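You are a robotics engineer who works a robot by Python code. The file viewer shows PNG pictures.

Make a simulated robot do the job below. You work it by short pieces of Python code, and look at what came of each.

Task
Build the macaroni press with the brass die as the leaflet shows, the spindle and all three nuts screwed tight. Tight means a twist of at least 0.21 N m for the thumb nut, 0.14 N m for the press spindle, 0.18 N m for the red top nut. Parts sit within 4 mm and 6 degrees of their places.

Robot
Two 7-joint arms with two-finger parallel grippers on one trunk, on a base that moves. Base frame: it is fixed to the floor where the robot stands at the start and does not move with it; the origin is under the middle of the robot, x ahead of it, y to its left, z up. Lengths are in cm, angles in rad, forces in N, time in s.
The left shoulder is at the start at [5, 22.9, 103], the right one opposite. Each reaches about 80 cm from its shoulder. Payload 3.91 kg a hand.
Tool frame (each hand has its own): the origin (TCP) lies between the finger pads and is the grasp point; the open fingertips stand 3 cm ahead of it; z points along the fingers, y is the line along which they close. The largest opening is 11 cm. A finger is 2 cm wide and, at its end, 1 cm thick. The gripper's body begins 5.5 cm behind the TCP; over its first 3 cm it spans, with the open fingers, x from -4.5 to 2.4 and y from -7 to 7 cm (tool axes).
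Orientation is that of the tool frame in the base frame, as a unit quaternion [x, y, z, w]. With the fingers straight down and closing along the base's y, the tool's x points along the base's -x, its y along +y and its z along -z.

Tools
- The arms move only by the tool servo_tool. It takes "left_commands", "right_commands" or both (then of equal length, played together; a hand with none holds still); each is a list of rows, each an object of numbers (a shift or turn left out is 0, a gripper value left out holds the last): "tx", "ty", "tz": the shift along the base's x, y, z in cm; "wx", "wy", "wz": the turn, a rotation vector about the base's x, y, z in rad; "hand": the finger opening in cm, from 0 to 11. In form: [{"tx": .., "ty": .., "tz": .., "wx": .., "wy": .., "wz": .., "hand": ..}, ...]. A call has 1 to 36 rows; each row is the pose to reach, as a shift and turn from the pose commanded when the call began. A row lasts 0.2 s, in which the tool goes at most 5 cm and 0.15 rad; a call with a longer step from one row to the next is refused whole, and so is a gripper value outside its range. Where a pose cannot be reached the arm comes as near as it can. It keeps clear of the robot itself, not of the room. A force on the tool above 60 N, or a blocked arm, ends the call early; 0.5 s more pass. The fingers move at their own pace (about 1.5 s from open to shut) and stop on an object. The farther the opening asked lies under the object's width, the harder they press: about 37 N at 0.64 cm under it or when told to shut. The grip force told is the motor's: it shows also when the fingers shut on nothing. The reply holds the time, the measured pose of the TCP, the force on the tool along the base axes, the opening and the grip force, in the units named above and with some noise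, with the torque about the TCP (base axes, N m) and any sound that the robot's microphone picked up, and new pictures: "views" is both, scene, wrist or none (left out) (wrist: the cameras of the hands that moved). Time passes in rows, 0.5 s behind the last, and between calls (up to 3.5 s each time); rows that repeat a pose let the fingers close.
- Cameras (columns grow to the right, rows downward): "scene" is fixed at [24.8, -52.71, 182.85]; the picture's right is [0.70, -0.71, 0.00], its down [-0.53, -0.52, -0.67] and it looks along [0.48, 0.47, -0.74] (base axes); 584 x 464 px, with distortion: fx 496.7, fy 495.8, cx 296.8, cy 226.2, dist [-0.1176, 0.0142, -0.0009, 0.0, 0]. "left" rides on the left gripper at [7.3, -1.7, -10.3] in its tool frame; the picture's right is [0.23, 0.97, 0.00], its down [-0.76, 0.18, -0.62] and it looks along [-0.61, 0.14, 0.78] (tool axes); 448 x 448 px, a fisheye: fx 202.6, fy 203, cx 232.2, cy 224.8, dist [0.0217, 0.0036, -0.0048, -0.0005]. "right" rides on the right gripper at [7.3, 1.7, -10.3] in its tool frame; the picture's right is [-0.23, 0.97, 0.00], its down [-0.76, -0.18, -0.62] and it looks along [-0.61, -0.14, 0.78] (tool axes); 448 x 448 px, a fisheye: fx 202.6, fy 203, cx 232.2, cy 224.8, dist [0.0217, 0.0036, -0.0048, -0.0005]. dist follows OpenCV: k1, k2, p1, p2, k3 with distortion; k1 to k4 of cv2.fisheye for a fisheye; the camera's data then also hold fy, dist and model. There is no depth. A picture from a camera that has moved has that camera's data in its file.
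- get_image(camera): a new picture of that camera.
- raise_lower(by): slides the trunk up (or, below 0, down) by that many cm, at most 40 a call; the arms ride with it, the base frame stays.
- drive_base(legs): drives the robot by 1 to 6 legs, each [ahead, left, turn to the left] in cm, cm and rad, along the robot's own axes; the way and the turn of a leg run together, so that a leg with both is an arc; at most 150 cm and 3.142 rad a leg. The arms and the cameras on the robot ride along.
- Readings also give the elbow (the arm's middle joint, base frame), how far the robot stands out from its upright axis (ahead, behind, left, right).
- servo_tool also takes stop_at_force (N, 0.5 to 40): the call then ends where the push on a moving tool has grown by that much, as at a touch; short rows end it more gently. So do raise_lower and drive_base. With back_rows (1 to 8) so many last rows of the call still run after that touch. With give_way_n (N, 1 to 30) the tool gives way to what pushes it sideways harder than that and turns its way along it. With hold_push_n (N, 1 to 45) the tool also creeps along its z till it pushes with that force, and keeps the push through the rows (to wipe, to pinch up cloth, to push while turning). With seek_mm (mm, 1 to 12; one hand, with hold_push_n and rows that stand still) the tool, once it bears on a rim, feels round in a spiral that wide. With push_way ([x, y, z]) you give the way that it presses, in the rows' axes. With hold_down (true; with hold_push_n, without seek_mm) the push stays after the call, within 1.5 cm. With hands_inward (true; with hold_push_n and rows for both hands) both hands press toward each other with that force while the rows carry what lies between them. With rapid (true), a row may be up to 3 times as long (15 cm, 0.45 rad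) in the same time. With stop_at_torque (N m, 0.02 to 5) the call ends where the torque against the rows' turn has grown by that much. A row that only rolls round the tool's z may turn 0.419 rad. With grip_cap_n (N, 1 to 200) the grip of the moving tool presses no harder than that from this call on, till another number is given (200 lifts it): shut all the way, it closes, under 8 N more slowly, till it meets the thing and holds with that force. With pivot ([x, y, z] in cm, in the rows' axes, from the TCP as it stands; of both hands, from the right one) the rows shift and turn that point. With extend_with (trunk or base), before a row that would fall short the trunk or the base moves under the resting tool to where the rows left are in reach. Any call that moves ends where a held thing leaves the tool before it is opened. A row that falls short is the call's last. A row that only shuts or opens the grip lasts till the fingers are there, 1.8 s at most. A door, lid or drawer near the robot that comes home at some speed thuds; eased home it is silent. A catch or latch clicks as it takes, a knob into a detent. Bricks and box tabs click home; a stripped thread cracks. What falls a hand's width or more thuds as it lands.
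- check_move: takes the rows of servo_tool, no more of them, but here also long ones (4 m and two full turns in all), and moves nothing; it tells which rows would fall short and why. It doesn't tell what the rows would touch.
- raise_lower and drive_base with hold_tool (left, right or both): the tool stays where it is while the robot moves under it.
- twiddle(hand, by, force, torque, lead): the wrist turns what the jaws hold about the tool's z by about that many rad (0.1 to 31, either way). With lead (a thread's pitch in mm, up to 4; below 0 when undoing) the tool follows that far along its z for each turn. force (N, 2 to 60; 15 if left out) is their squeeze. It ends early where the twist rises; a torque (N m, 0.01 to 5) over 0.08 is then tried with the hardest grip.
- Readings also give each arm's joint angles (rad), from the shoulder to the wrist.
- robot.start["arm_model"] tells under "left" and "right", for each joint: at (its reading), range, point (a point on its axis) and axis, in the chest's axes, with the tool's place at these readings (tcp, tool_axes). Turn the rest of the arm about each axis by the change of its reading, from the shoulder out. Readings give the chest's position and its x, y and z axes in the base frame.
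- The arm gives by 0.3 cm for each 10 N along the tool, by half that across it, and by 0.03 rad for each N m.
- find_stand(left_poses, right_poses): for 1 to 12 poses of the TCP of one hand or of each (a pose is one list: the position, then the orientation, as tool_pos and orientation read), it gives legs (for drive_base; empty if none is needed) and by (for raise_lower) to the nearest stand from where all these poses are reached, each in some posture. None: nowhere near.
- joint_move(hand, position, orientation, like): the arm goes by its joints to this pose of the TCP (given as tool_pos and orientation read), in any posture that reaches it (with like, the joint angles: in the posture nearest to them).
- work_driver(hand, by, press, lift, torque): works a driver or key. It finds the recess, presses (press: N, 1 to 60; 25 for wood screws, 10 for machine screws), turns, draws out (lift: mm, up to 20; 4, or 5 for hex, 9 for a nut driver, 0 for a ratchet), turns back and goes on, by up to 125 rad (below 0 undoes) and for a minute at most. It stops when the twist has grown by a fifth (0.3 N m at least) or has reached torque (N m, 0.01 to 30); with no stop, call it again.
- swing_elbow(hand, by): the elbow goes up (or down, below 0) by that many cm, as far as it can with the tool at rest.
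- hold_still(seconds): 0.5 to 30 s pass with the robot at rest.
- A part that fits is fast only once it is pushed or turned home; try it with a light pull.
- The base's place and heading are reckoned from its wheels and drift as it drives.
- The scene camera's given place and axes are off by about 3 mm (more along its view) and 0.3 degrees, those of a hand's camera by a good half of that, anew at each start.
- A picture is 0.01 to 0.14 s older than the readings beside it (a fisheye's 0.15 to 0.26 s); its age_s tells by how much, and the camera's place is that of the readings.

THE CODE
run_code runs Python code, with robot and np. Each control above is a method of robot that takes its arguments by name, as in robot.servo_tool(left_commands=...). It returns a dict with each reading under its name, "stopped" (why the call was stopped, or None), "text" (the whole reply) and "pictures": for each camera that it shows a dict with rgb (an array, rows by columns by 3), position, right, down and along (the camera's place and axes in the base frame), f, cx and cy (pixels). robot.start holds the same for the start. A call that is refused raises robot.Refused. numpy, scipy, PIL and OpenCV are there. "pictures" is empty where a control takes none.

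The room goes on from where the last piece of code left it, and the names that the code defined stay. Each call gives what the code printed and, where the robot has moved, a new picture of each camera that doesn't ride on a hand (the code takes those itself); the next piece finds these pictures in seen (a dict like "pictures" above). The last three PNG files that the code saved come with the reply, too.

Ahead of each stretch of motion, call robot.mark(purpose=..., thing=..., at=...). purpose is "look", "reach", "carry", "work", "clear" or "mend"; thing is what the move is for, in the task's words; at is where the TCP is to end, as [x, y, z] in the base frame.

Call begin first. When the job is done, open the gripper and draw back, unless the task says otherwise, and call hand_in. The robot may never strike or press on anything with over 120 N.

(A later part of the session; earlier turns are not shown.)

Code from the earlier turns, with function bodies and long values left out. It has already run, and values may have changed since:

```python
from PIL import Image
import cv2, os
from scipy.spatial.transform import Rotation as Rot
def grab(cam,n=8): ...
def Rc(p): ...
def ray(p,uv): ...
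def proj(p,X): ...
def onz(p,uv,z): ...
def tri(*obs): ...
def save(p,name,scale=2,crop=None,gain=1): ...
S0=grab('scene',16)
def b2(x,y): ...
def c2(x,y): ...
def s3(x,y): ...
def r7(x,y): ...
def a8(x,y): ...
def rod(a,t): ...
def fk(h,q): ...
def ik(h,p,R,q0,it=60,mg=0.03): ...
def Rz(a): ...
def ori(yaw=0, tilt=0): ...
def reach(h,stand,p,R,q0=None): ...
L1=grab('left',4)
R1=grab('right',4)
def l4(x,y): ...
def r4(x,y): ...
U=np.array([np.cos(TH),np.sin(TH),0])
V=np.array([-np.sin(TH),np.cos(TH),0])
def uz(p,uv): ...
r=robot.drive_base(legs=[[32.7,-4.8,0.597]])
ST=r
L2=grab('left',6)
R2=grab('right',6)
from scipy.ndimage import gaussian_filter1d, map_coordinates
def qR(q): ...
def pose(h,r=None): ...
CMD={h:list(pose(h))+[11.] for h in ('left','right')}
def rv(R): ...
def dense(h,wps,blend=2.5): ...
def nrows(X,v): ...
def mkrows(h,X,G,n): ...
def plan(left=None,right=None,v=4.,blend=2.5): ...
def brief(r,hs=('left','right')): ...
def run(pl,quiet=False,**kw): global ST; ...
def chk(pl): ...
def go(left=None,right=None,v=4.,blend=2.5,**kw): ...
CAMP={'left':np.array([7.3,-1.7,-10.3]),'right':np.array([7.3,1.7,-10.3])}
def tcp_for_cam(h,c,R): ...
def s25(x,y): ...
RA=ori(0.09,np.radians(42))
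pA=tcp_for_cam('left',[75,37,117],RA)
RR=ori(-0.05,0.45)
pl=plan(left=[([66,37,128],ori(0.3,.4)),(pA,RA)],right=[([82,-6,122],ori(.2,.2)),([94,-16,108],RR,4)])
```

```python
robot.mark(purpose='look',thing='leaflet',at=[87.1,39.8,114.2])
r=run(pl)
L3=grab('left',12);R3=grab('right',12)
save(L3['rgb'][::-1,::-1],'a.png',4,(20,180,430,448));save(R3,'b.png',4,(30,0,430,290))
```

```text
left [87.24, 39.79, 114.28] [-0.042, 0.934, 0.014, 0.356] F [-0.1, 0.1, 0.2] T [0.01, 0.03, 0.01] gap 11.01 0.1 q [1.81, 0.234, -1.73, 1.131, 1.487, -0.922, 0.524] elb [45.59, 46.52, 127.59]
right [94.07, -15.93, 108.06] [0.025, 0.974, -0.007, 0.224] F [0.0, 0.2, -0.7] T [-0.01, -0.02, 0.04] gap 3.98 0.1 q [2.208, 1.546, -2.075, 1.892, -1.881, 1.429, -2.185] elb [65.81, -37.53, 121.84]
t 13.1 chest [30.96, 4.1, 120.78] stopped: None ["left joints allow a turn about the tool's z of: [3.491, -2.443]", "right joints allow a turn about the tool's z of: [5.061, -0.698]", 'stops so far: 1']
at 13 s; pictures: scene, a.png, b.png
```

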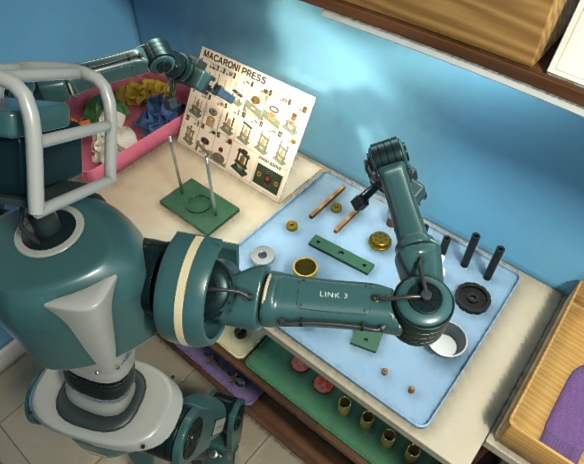

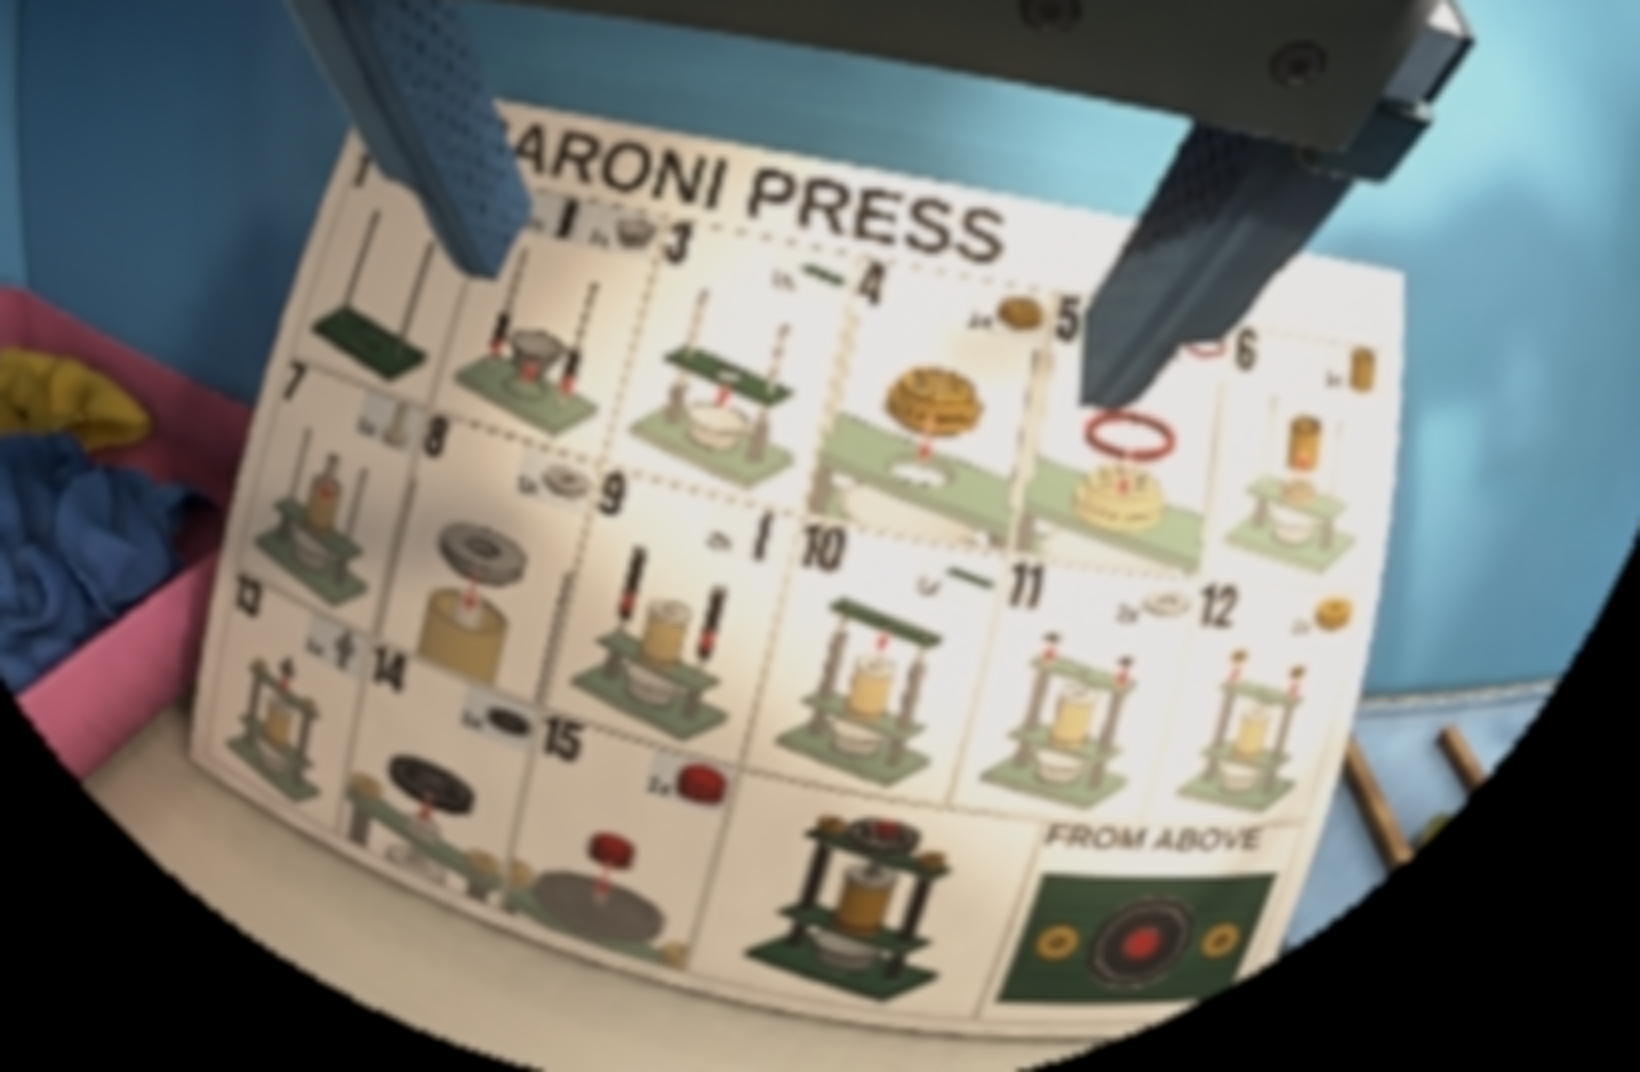

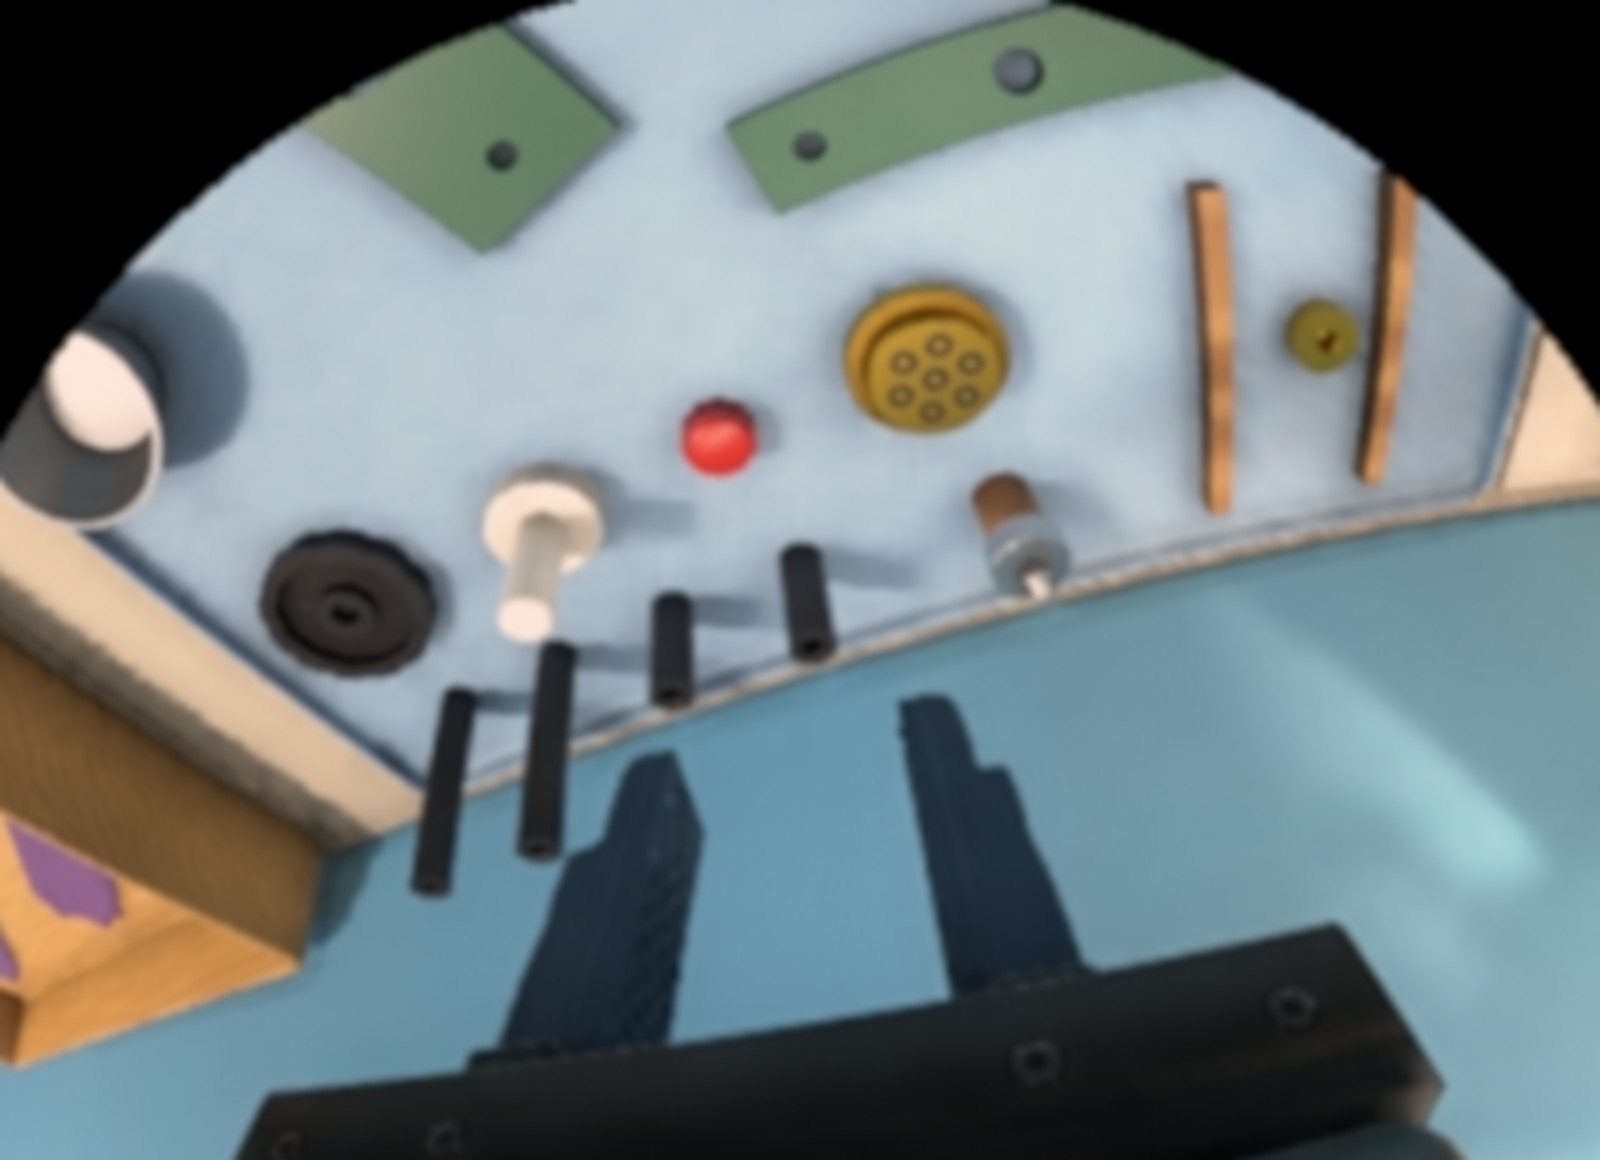

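```python
L3=grab('left',40)
def deconv(im,sig=0.9,it=15):
    im=im.astype(np.float32)+1;e=im.copy()
    for _ in range(it):
        e*=cv2.GaussianBlur(im/cv2.GaussianBlur(e,(0,0),sig),(0,0),sig)
    return e-1
def warp(p,o,ex,ey,w,h,res,im=None):
    a=(np.arange(int(w*res))+.5)/res;b=(np.arange(int(h*res))+.5)/res
    X=np.array(o)+a[None,:,None]*np.array(ex)+b[:,None,None]*np.array(ey)
    uv=proj(p,X).astype(np.float32)
    return cv2.remap((p['rgb'] if im is None else im).astype(np.float32),uv[...,0],uv[...,1],cv2.INTER_CUBIC)
def lf(x,y): return (447-((x+.5)/4+20-.5),447-((y+.5)/4+180-.5))
BL=onz(L3,lf(190,760),85.7);print(BL)
tr=tri((L3,lf(1403,272)),(R2,s25(505,690)));
ex=-V;t=np.radians(27);ey=-(U*np.sin(t)+np.array([0,0,np.cos(t)]))
o=BL-ey*30
dl=deconv(L3['rgb'],1.0,20)
W=warp(L3,o-ex*1,ex,ey,45,31,40,dl)
save(W,'a.png',1,gain=1.1)
W=warp(L3,o+ex*19+ey*3,ex,ey,17,11,90,dl);save(W,'b.png',1)
W=warp(L3,o+ex*0+ey*11,ex,ey,23,20,70,dl);save(W,'c.png',1,gain=1.25)
```

```text
[86.45 60.76 85.7 ]
at 13 s; pictures: a.png, b.png, c.png
```

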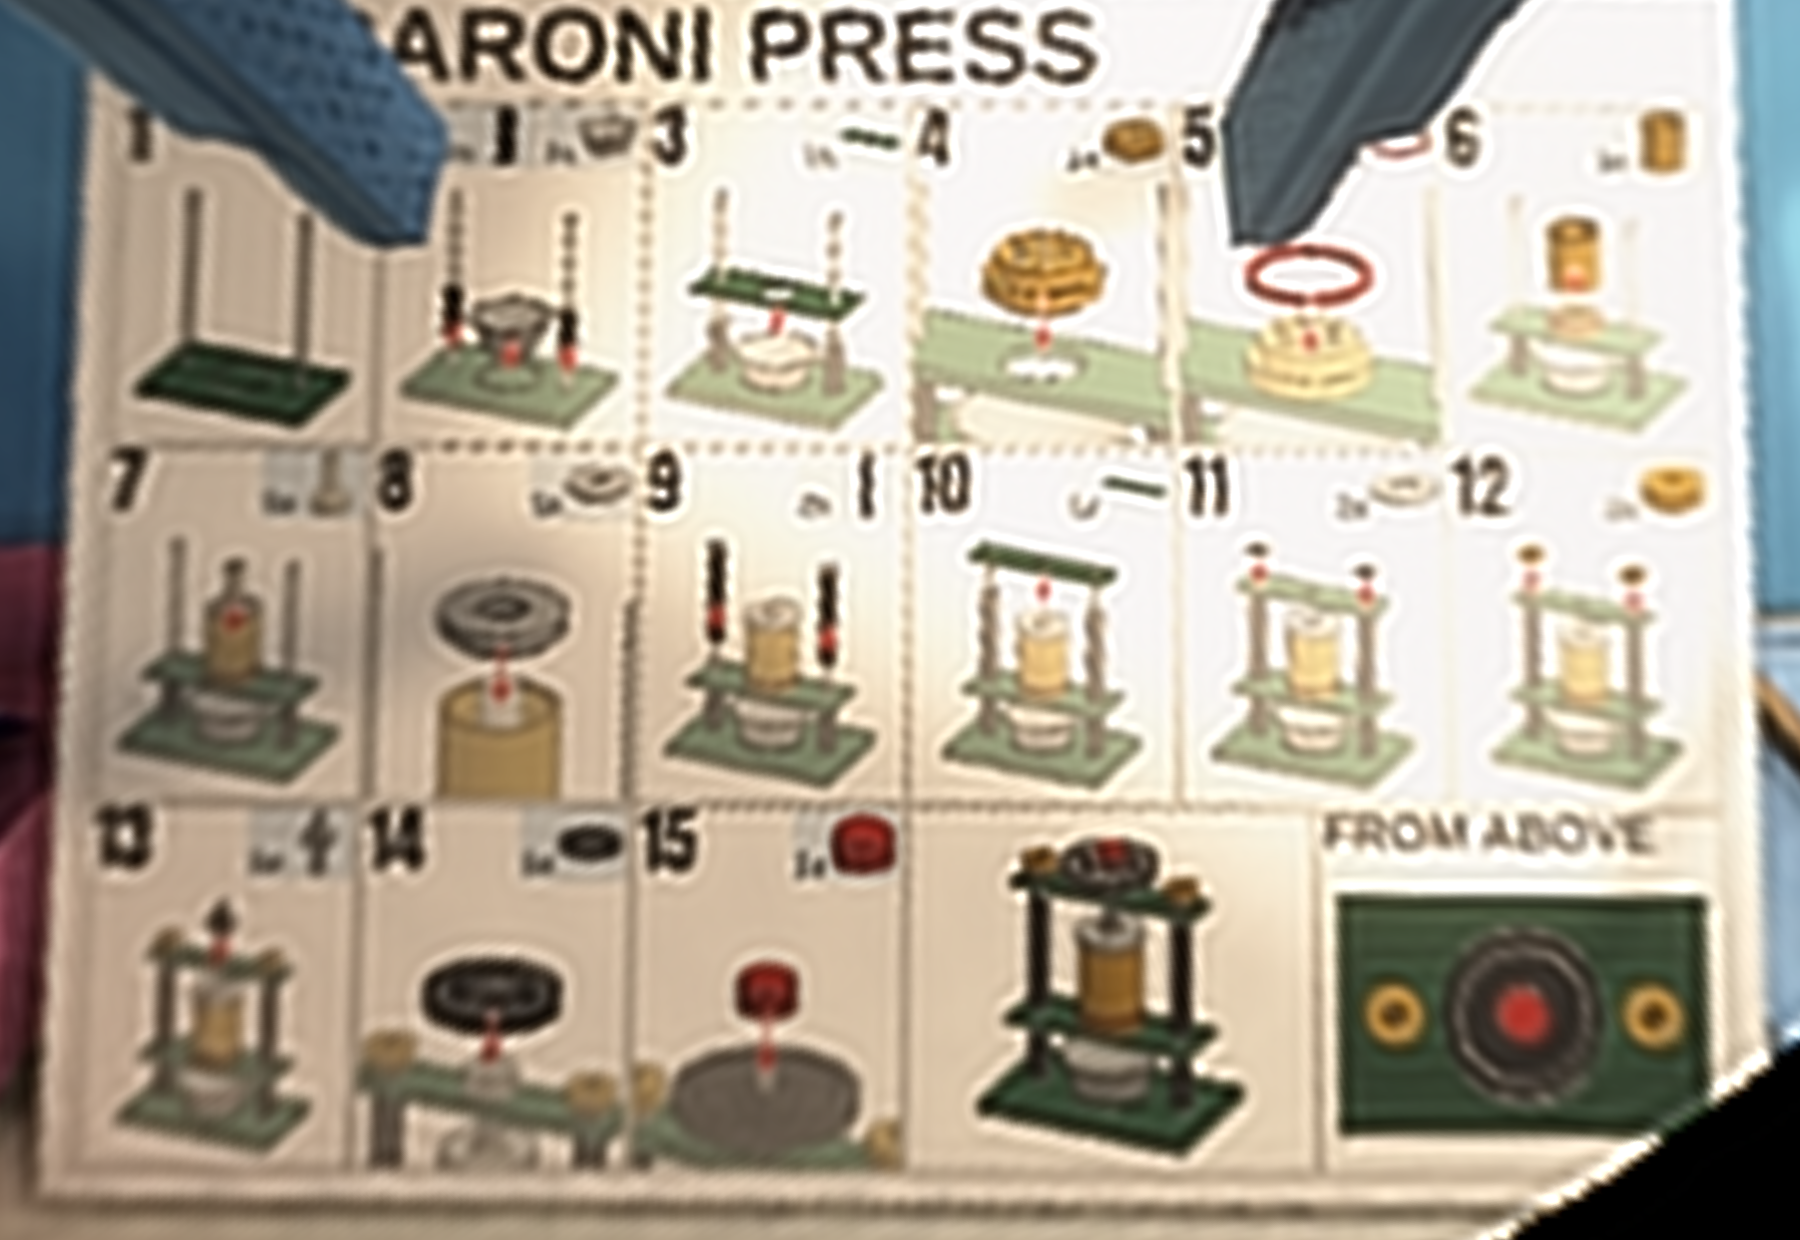

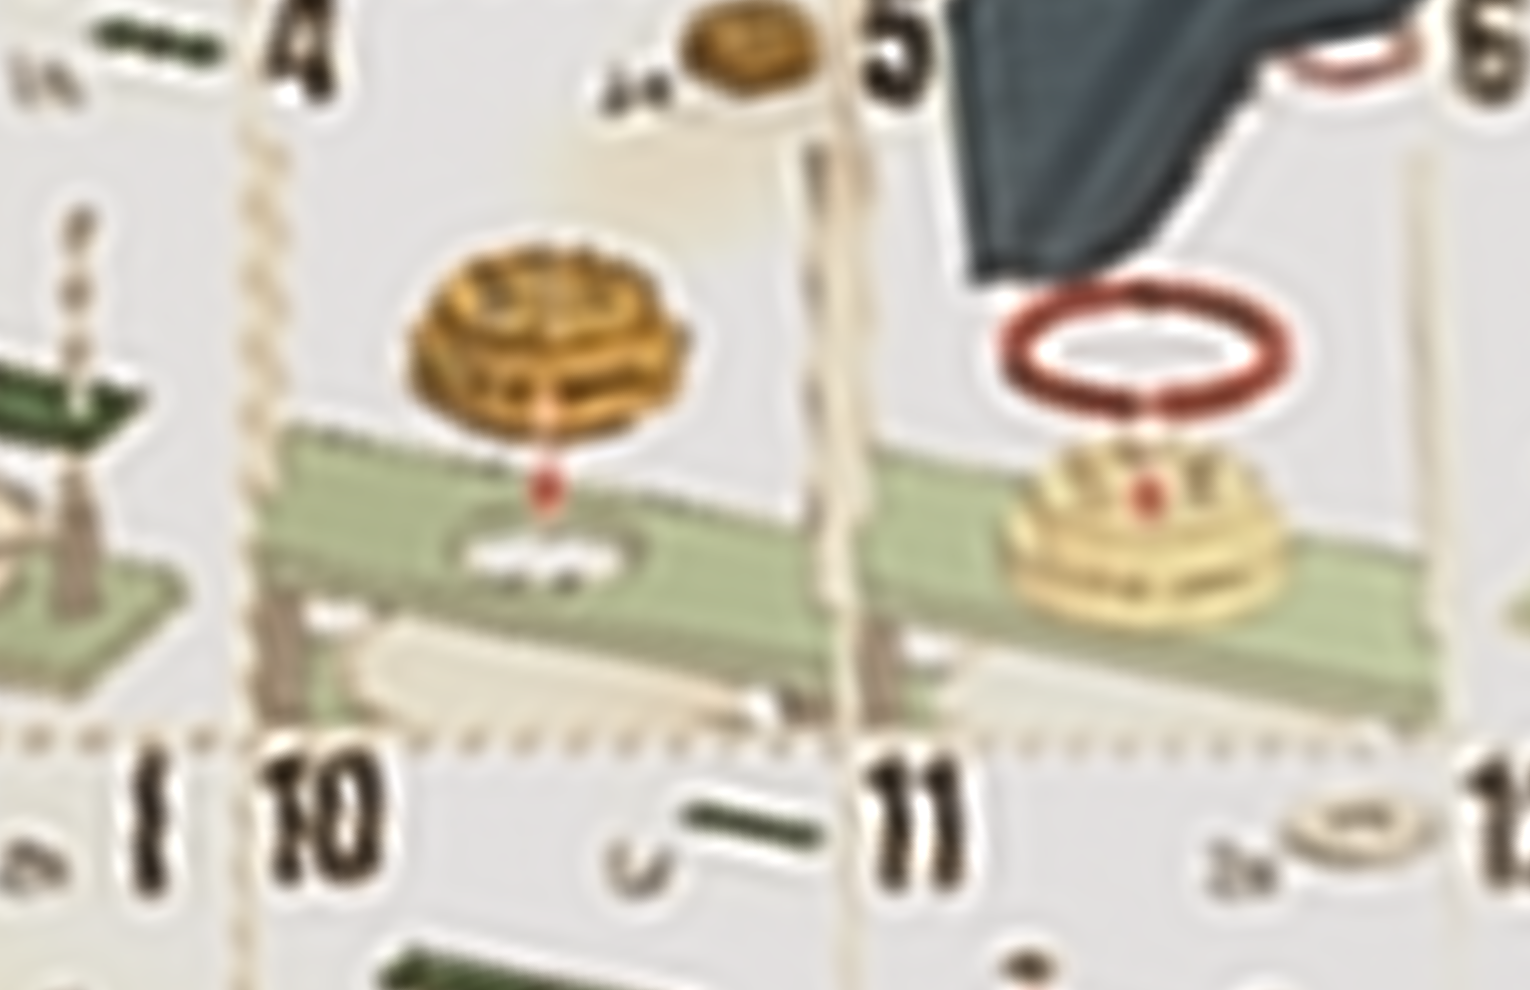

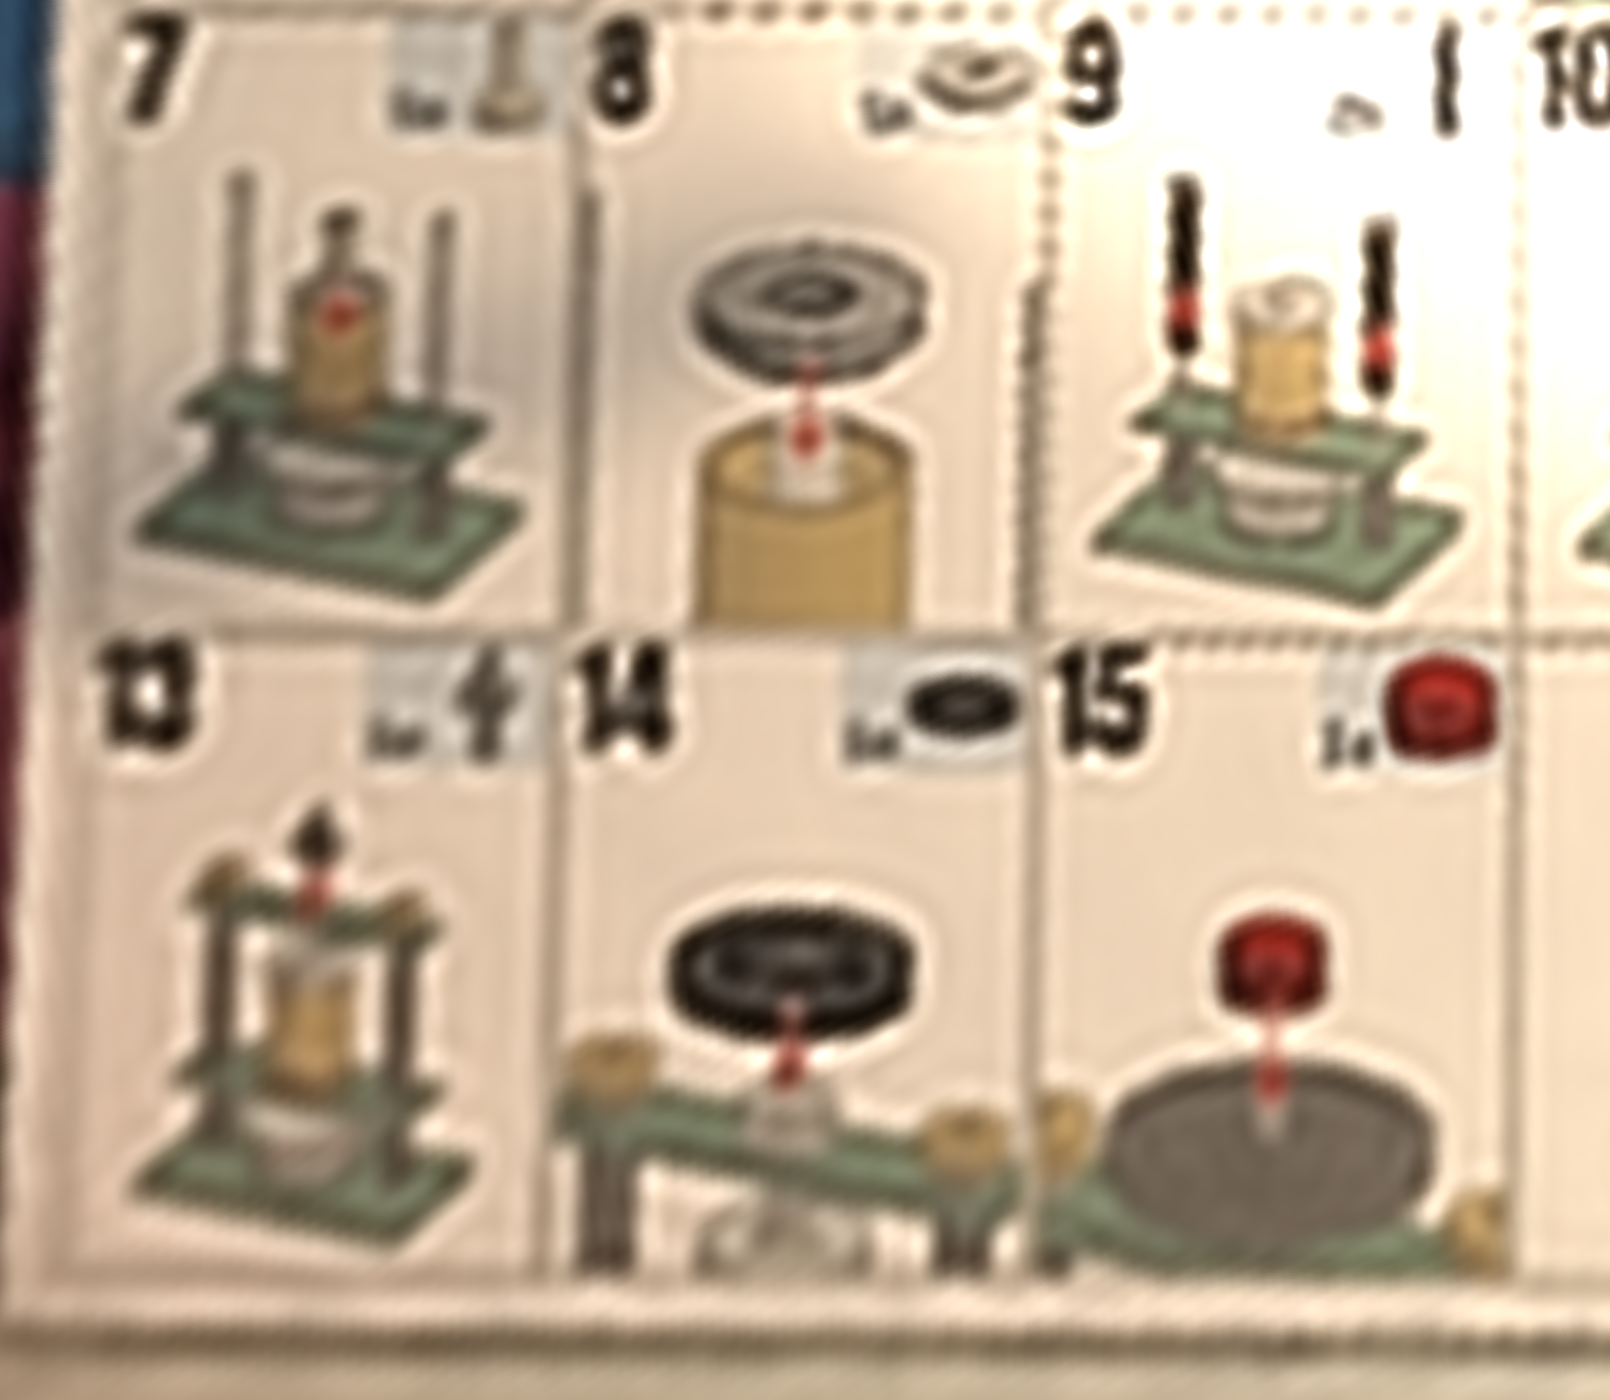

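```python
from PIL import ImageDraw
def ortho(p,c,z,half=5,res=60,dec=False,gain=1,grid=1):
    # top view, picture up = +x, picture left = +y
    hx,hy=(half,half) if np.isscalar(half) else half
    im=deconv(p['rgb'],.9,8) if dec else None
    W=warp(p,[c[0]+hx,c[1]+hy,z],[0,-1,0],[-1,0,0],2*hy,2*hx,res,im)
    I=Image.fromarray(np.clip(W*gain,0,255).astype(np.uint8));d=ImageDraw.Draw(I)
    if grid:
        for x in np.arange(np.ceil((c[0]-hx)/grid)*grid,c[0]+hx,grid):
            for y in np.arange(np.ceil((c[1]-hy)/grid)*grid,c[1]+hy,grid):
                u=(c[1]+hy-y)*res;v=(c[0]+hx-x)*res;d.rectangle([u-1,v-1,u,v],fill=(255,0,255))
            d.text((2,(c[0]+hx-x)*res-5),'%g'%x,fill=(255,255,0))
        for y in np.arange(np.ceil((c[1]-hy)/grid)*grid,c[1]+hy,grid): d.text(((c[1]+hy-y)*res-8,2),'%g'%y,fill=(255,255,0))
    return I
def cat(ims,name,ncol=None):
    ncol=ncol or len(ims);w=max(i.width for i in ims);h=max(i.height for i in ims);nr=-(-len(ims)//ncol)
    O=Image.new('RGB',(w*ncol,h*nr))
    for k,i in enumerate(ims):O.paste(i,((k%ncol)*w,(k//ncol)*h))
    O.save(name)
def view(p,X,half=40,s=8,curves=(),gain=1,dec=False,ticks=True):
    # crop round a 3D point or a pixel, with overlays; ticks give original pixel numbers
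    c=proj(p,X) if len(X)==3 else np.array(X,float)
    hx,hy=(half,half) if np.isscalar(half) else half
    x0=int(round(c[0]))-hx;y0=int(round(c[1]))-hy
    im=(deconv(p['rgb'],.9,8) if dec else p['rgb']).astype(np.float32)
    M=np.array([[1/s,0,x0+.5/s-.5],[0,1/s,y0+.5/s-.5]])
    W=cv2.warpAffine(im,M,(2*hx*s,2*hy*s),flags=cv2.INTER_CUBIC|cv2.WARP_INVERSE_MAP)
    W=255*np.clip(W/255*gain,0,1)**(1 if gain==1 else .8)
    I=Image.fromarray(W.astype(np.uint8));d=ImageDraw.Draw(I)
    f=lambda uv:((uv[0]-x0+.5)*s-.5,(uv[1]-y0+.5)*s-.5)
    for C in curves:
        for uv in proj(p,np.asarray(C).reshape(-1,3)):
            a,b=f(uv);d.rectangle([a-.5,b-.5,a+.5,b+.5],fill=(0,255,0))
    if ticks:
        for x in range(-(-x0//10)*10,x0+2*hx,10): a,_=f((x,0));d.line([a,0,a,6],fill=(255,255,0));d.text((a-8,7),str(x),fill=(255,255,0))
        for y in range(-(-y0//10)*10,y0+2*hy,10): _,b=f((0,y));d.line([0,b,6,b],fill=(255,255,0));d.text((8,b-5),str(y),fill=(255,255,0))
    print('view origin',x0,y0,'scale',s)
    return I
def circ(c,r,n=48,a0=0,a1=2*np.pi,R=None):
    t=np.linspace(a0,a1,n,endpoint=False);P=np.c_[r*np.cos(t),r*np.sin(t),0*t]
    return np.array(c,float)+(P if R is None else P@R.T)
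R3=grab('right',24)
view(R3,(200,160),(110,75),8,dec=True,gain=1.2).save('a.png')
cat([ortho(R2,(86,-14),86,(27,33),26,grid=2)],'b.png')
cat([ortho(S0,(86,-14),86,(27,33),26,grid=2)],'c.png')
```

```text
view origin 90 85 scale 8
at 13 s; pictures: a.png, b.png, c.png
```

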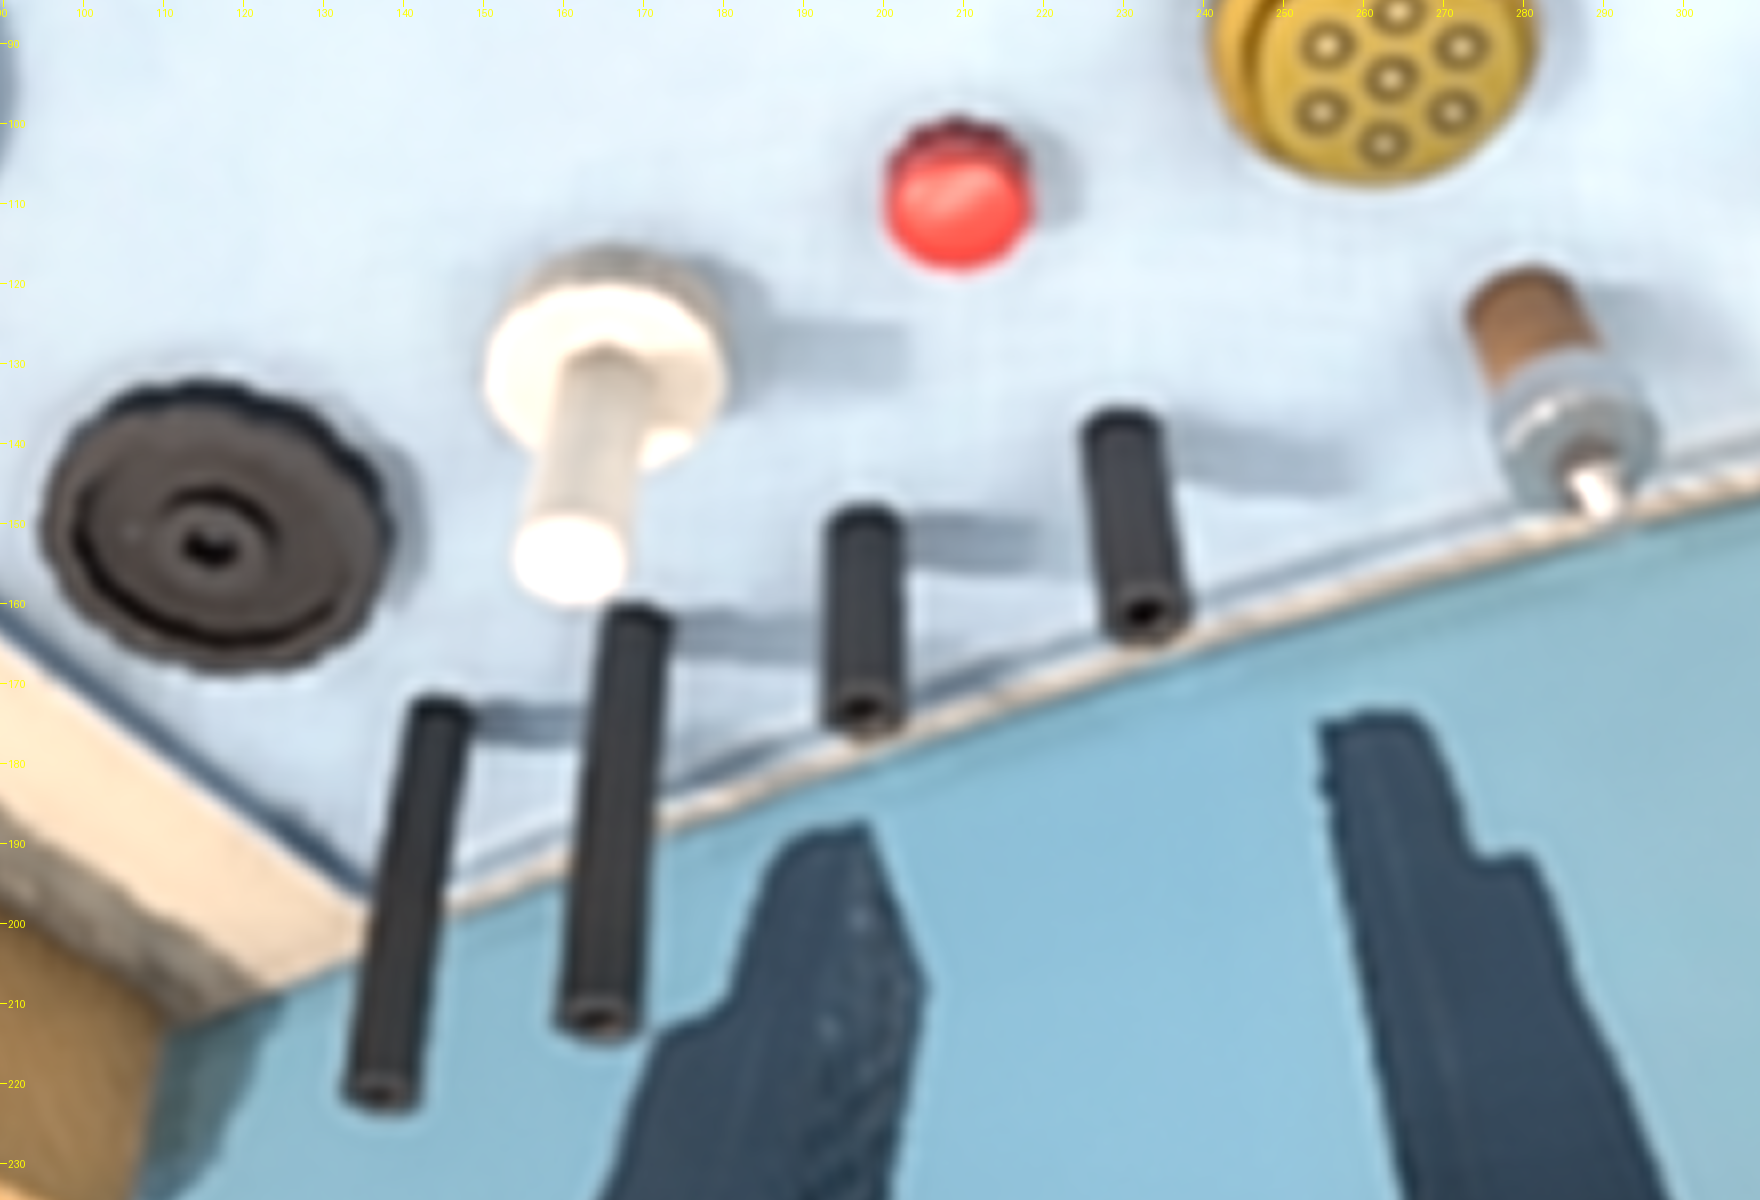

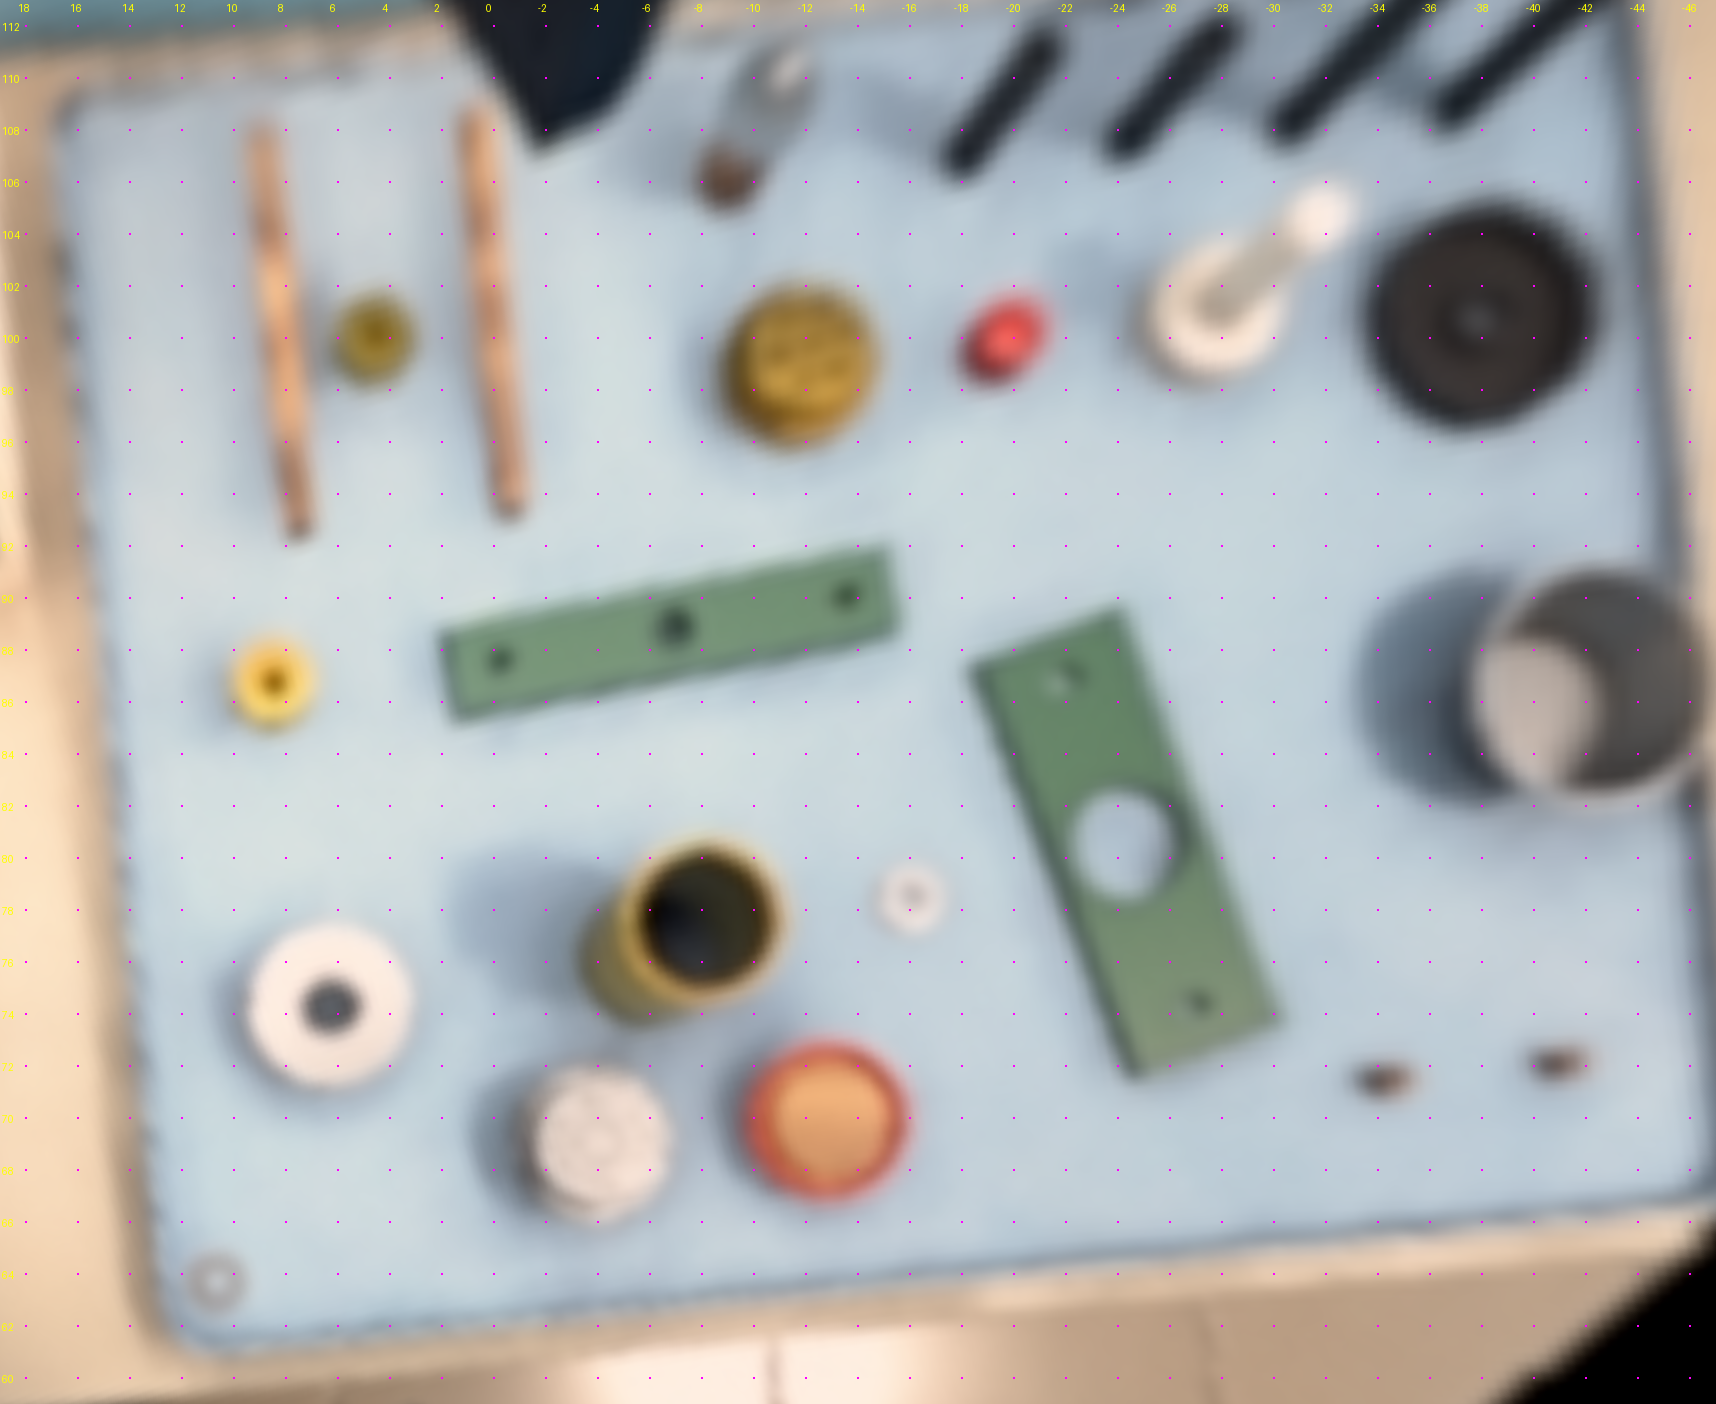

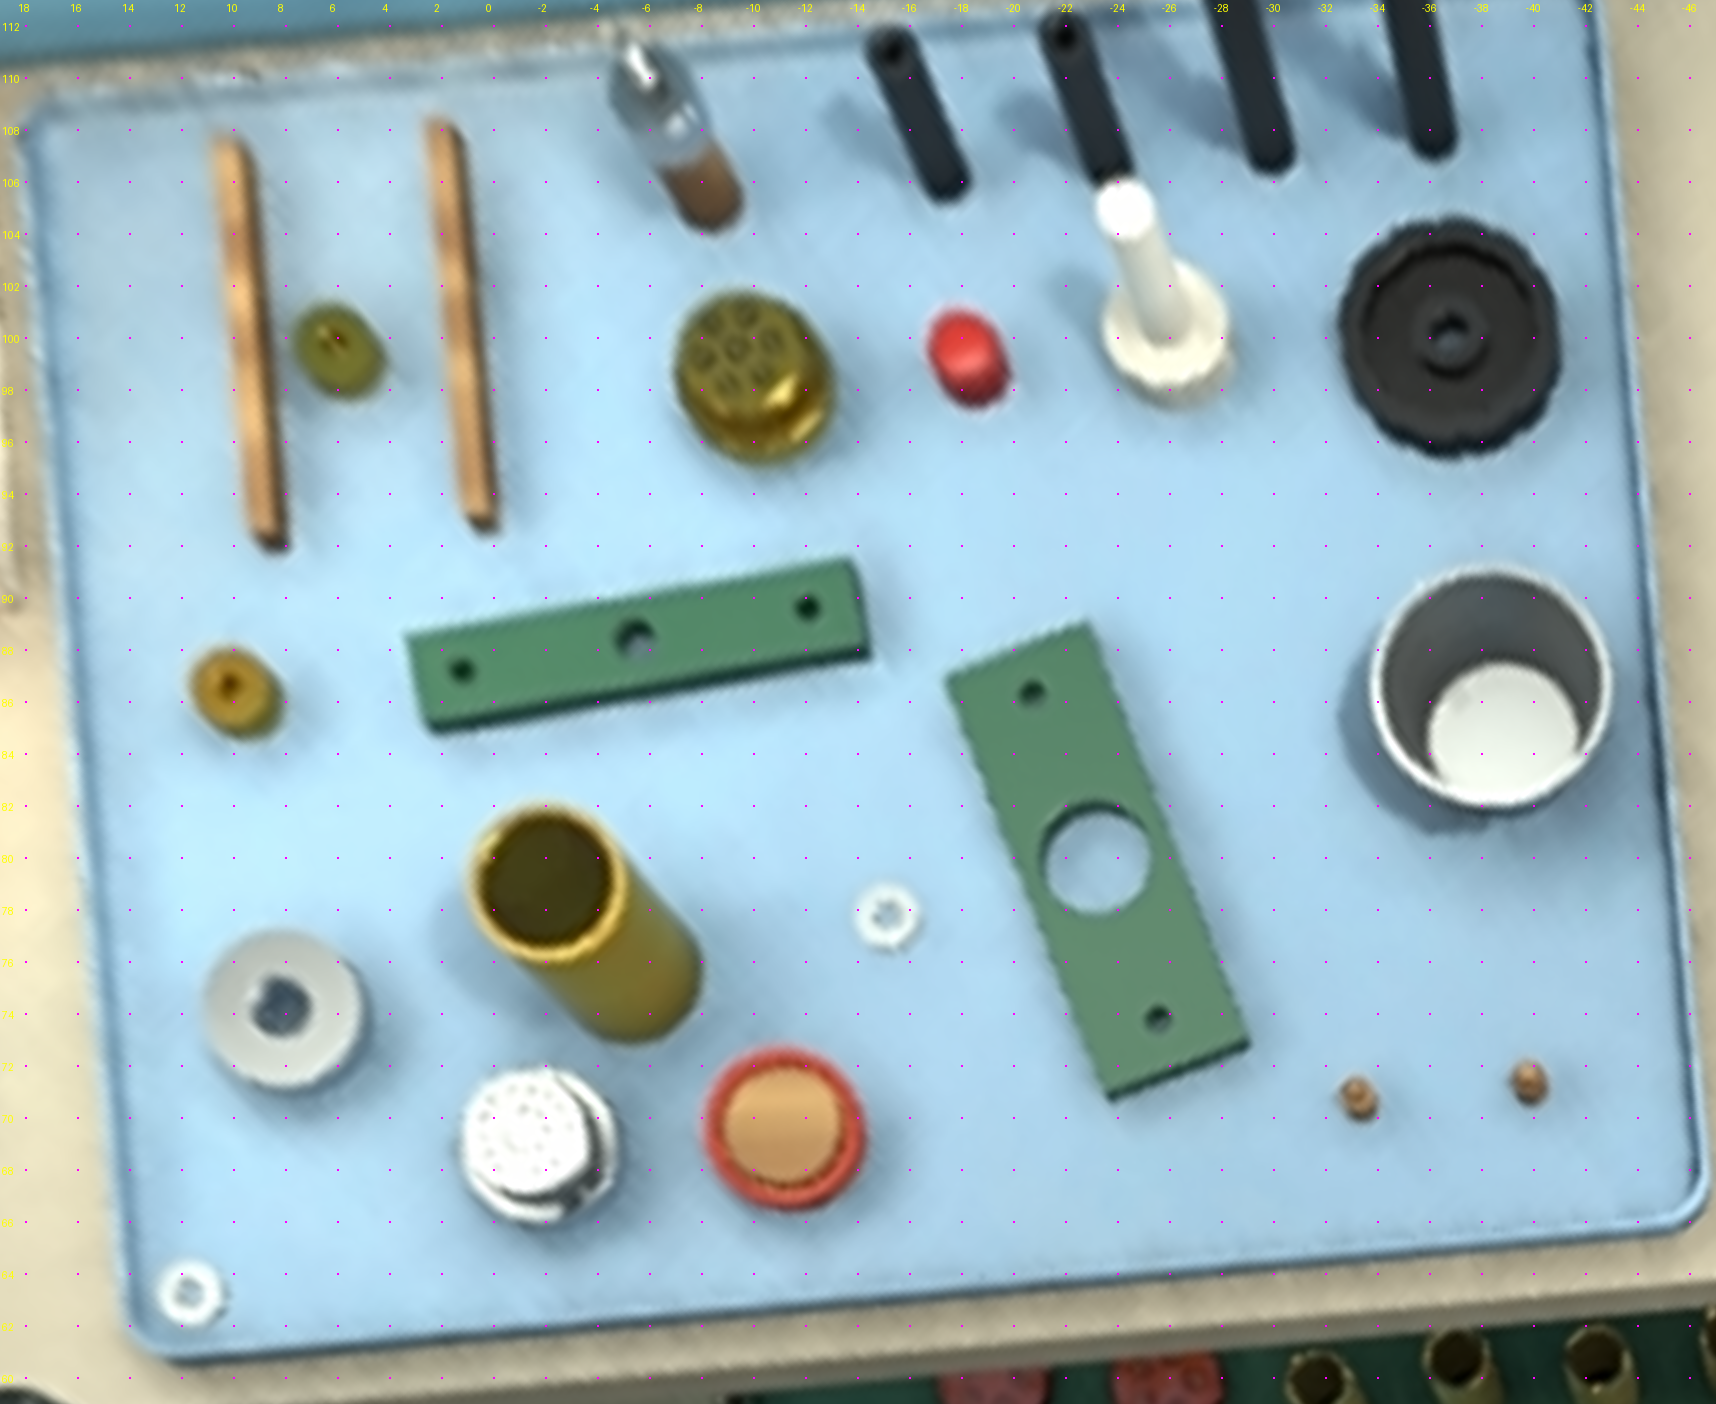

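```python
def oo(p,u,v): return tuple(proj(p,[113-(v+.5)/26,19-(u+.5)/26,86]))
def vv(x0,y0,s): return lambda u,v:((u+.5)/s+x0-.5,(v+.5)/s+y0-.5)
v8=vv(90,85,8);v4=vv(30,0,4)
OBS=[]
def add(p,f,**kw):
    for n,uv in kw.items(): OBS.append((p,n,np.array(f(*uv))))
PIC=dict(S0=S0,R2=R2,R3=R3,L2=L2)
add('S0',lambda u,v:oo(S0,u,v),bA=(462,670),bM=(635,637),bB=(807,607),pA=(1032,692),pB=(1159,1018),pM=(1096,855),n1=(230,686),n2=(334,340),die=(737,348),pis=(1125,208),wh=(1452,332),w1=(190,1292),w2=(887,914),lid=(282,1007),bar=(547,882),seal=(783,1124),pan=(1492,686))
add('S0',c2,sh1=(596,253),sh2=(750,337),lg1=(955,320),lg2=(1126,412),sp=(385,113))
add('S0',a8,rLt=(35,800),rRt=(331,975))
add('R2',lambda u,v:oo(R2,u,v),bA=(500,660),bM=(676,627),bB=(846,596),pA=(1066,678),pB=(1198,1000),pM=(1130,842),n1=(274,681),n2=(377,334),pis=(1322,213),w1=(217,1281),w2=(914,896),lid=(331,1006),bar=(708,918),seal=(830,1118),pan=(1592,685))
add('R3',v8,die=(1391,78),pis=(570,558),sh1=(1144,611),sh2=(862,708),lg1=(597,1019),lg2=(381,1094),wh=(211,552),sp=(1602,508))
add('R3',v4,pA=(502,155),bB=(809,145),bM=(1018,70),n2=(1326,341))
view(L2,(75,115),(75,65),9,dec=True).save('a.png')
cat([view(L2,(170,180),(45,48),8,dec=True),view(R2,(290,145),(48,45),8,dec=True)],'b.png')
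```

```text
view origin 0 50 scale 9
view origin 125 132 scale 8
view origin 242 100 scale 8
at 13 s; pictures: a.png, b.png
```

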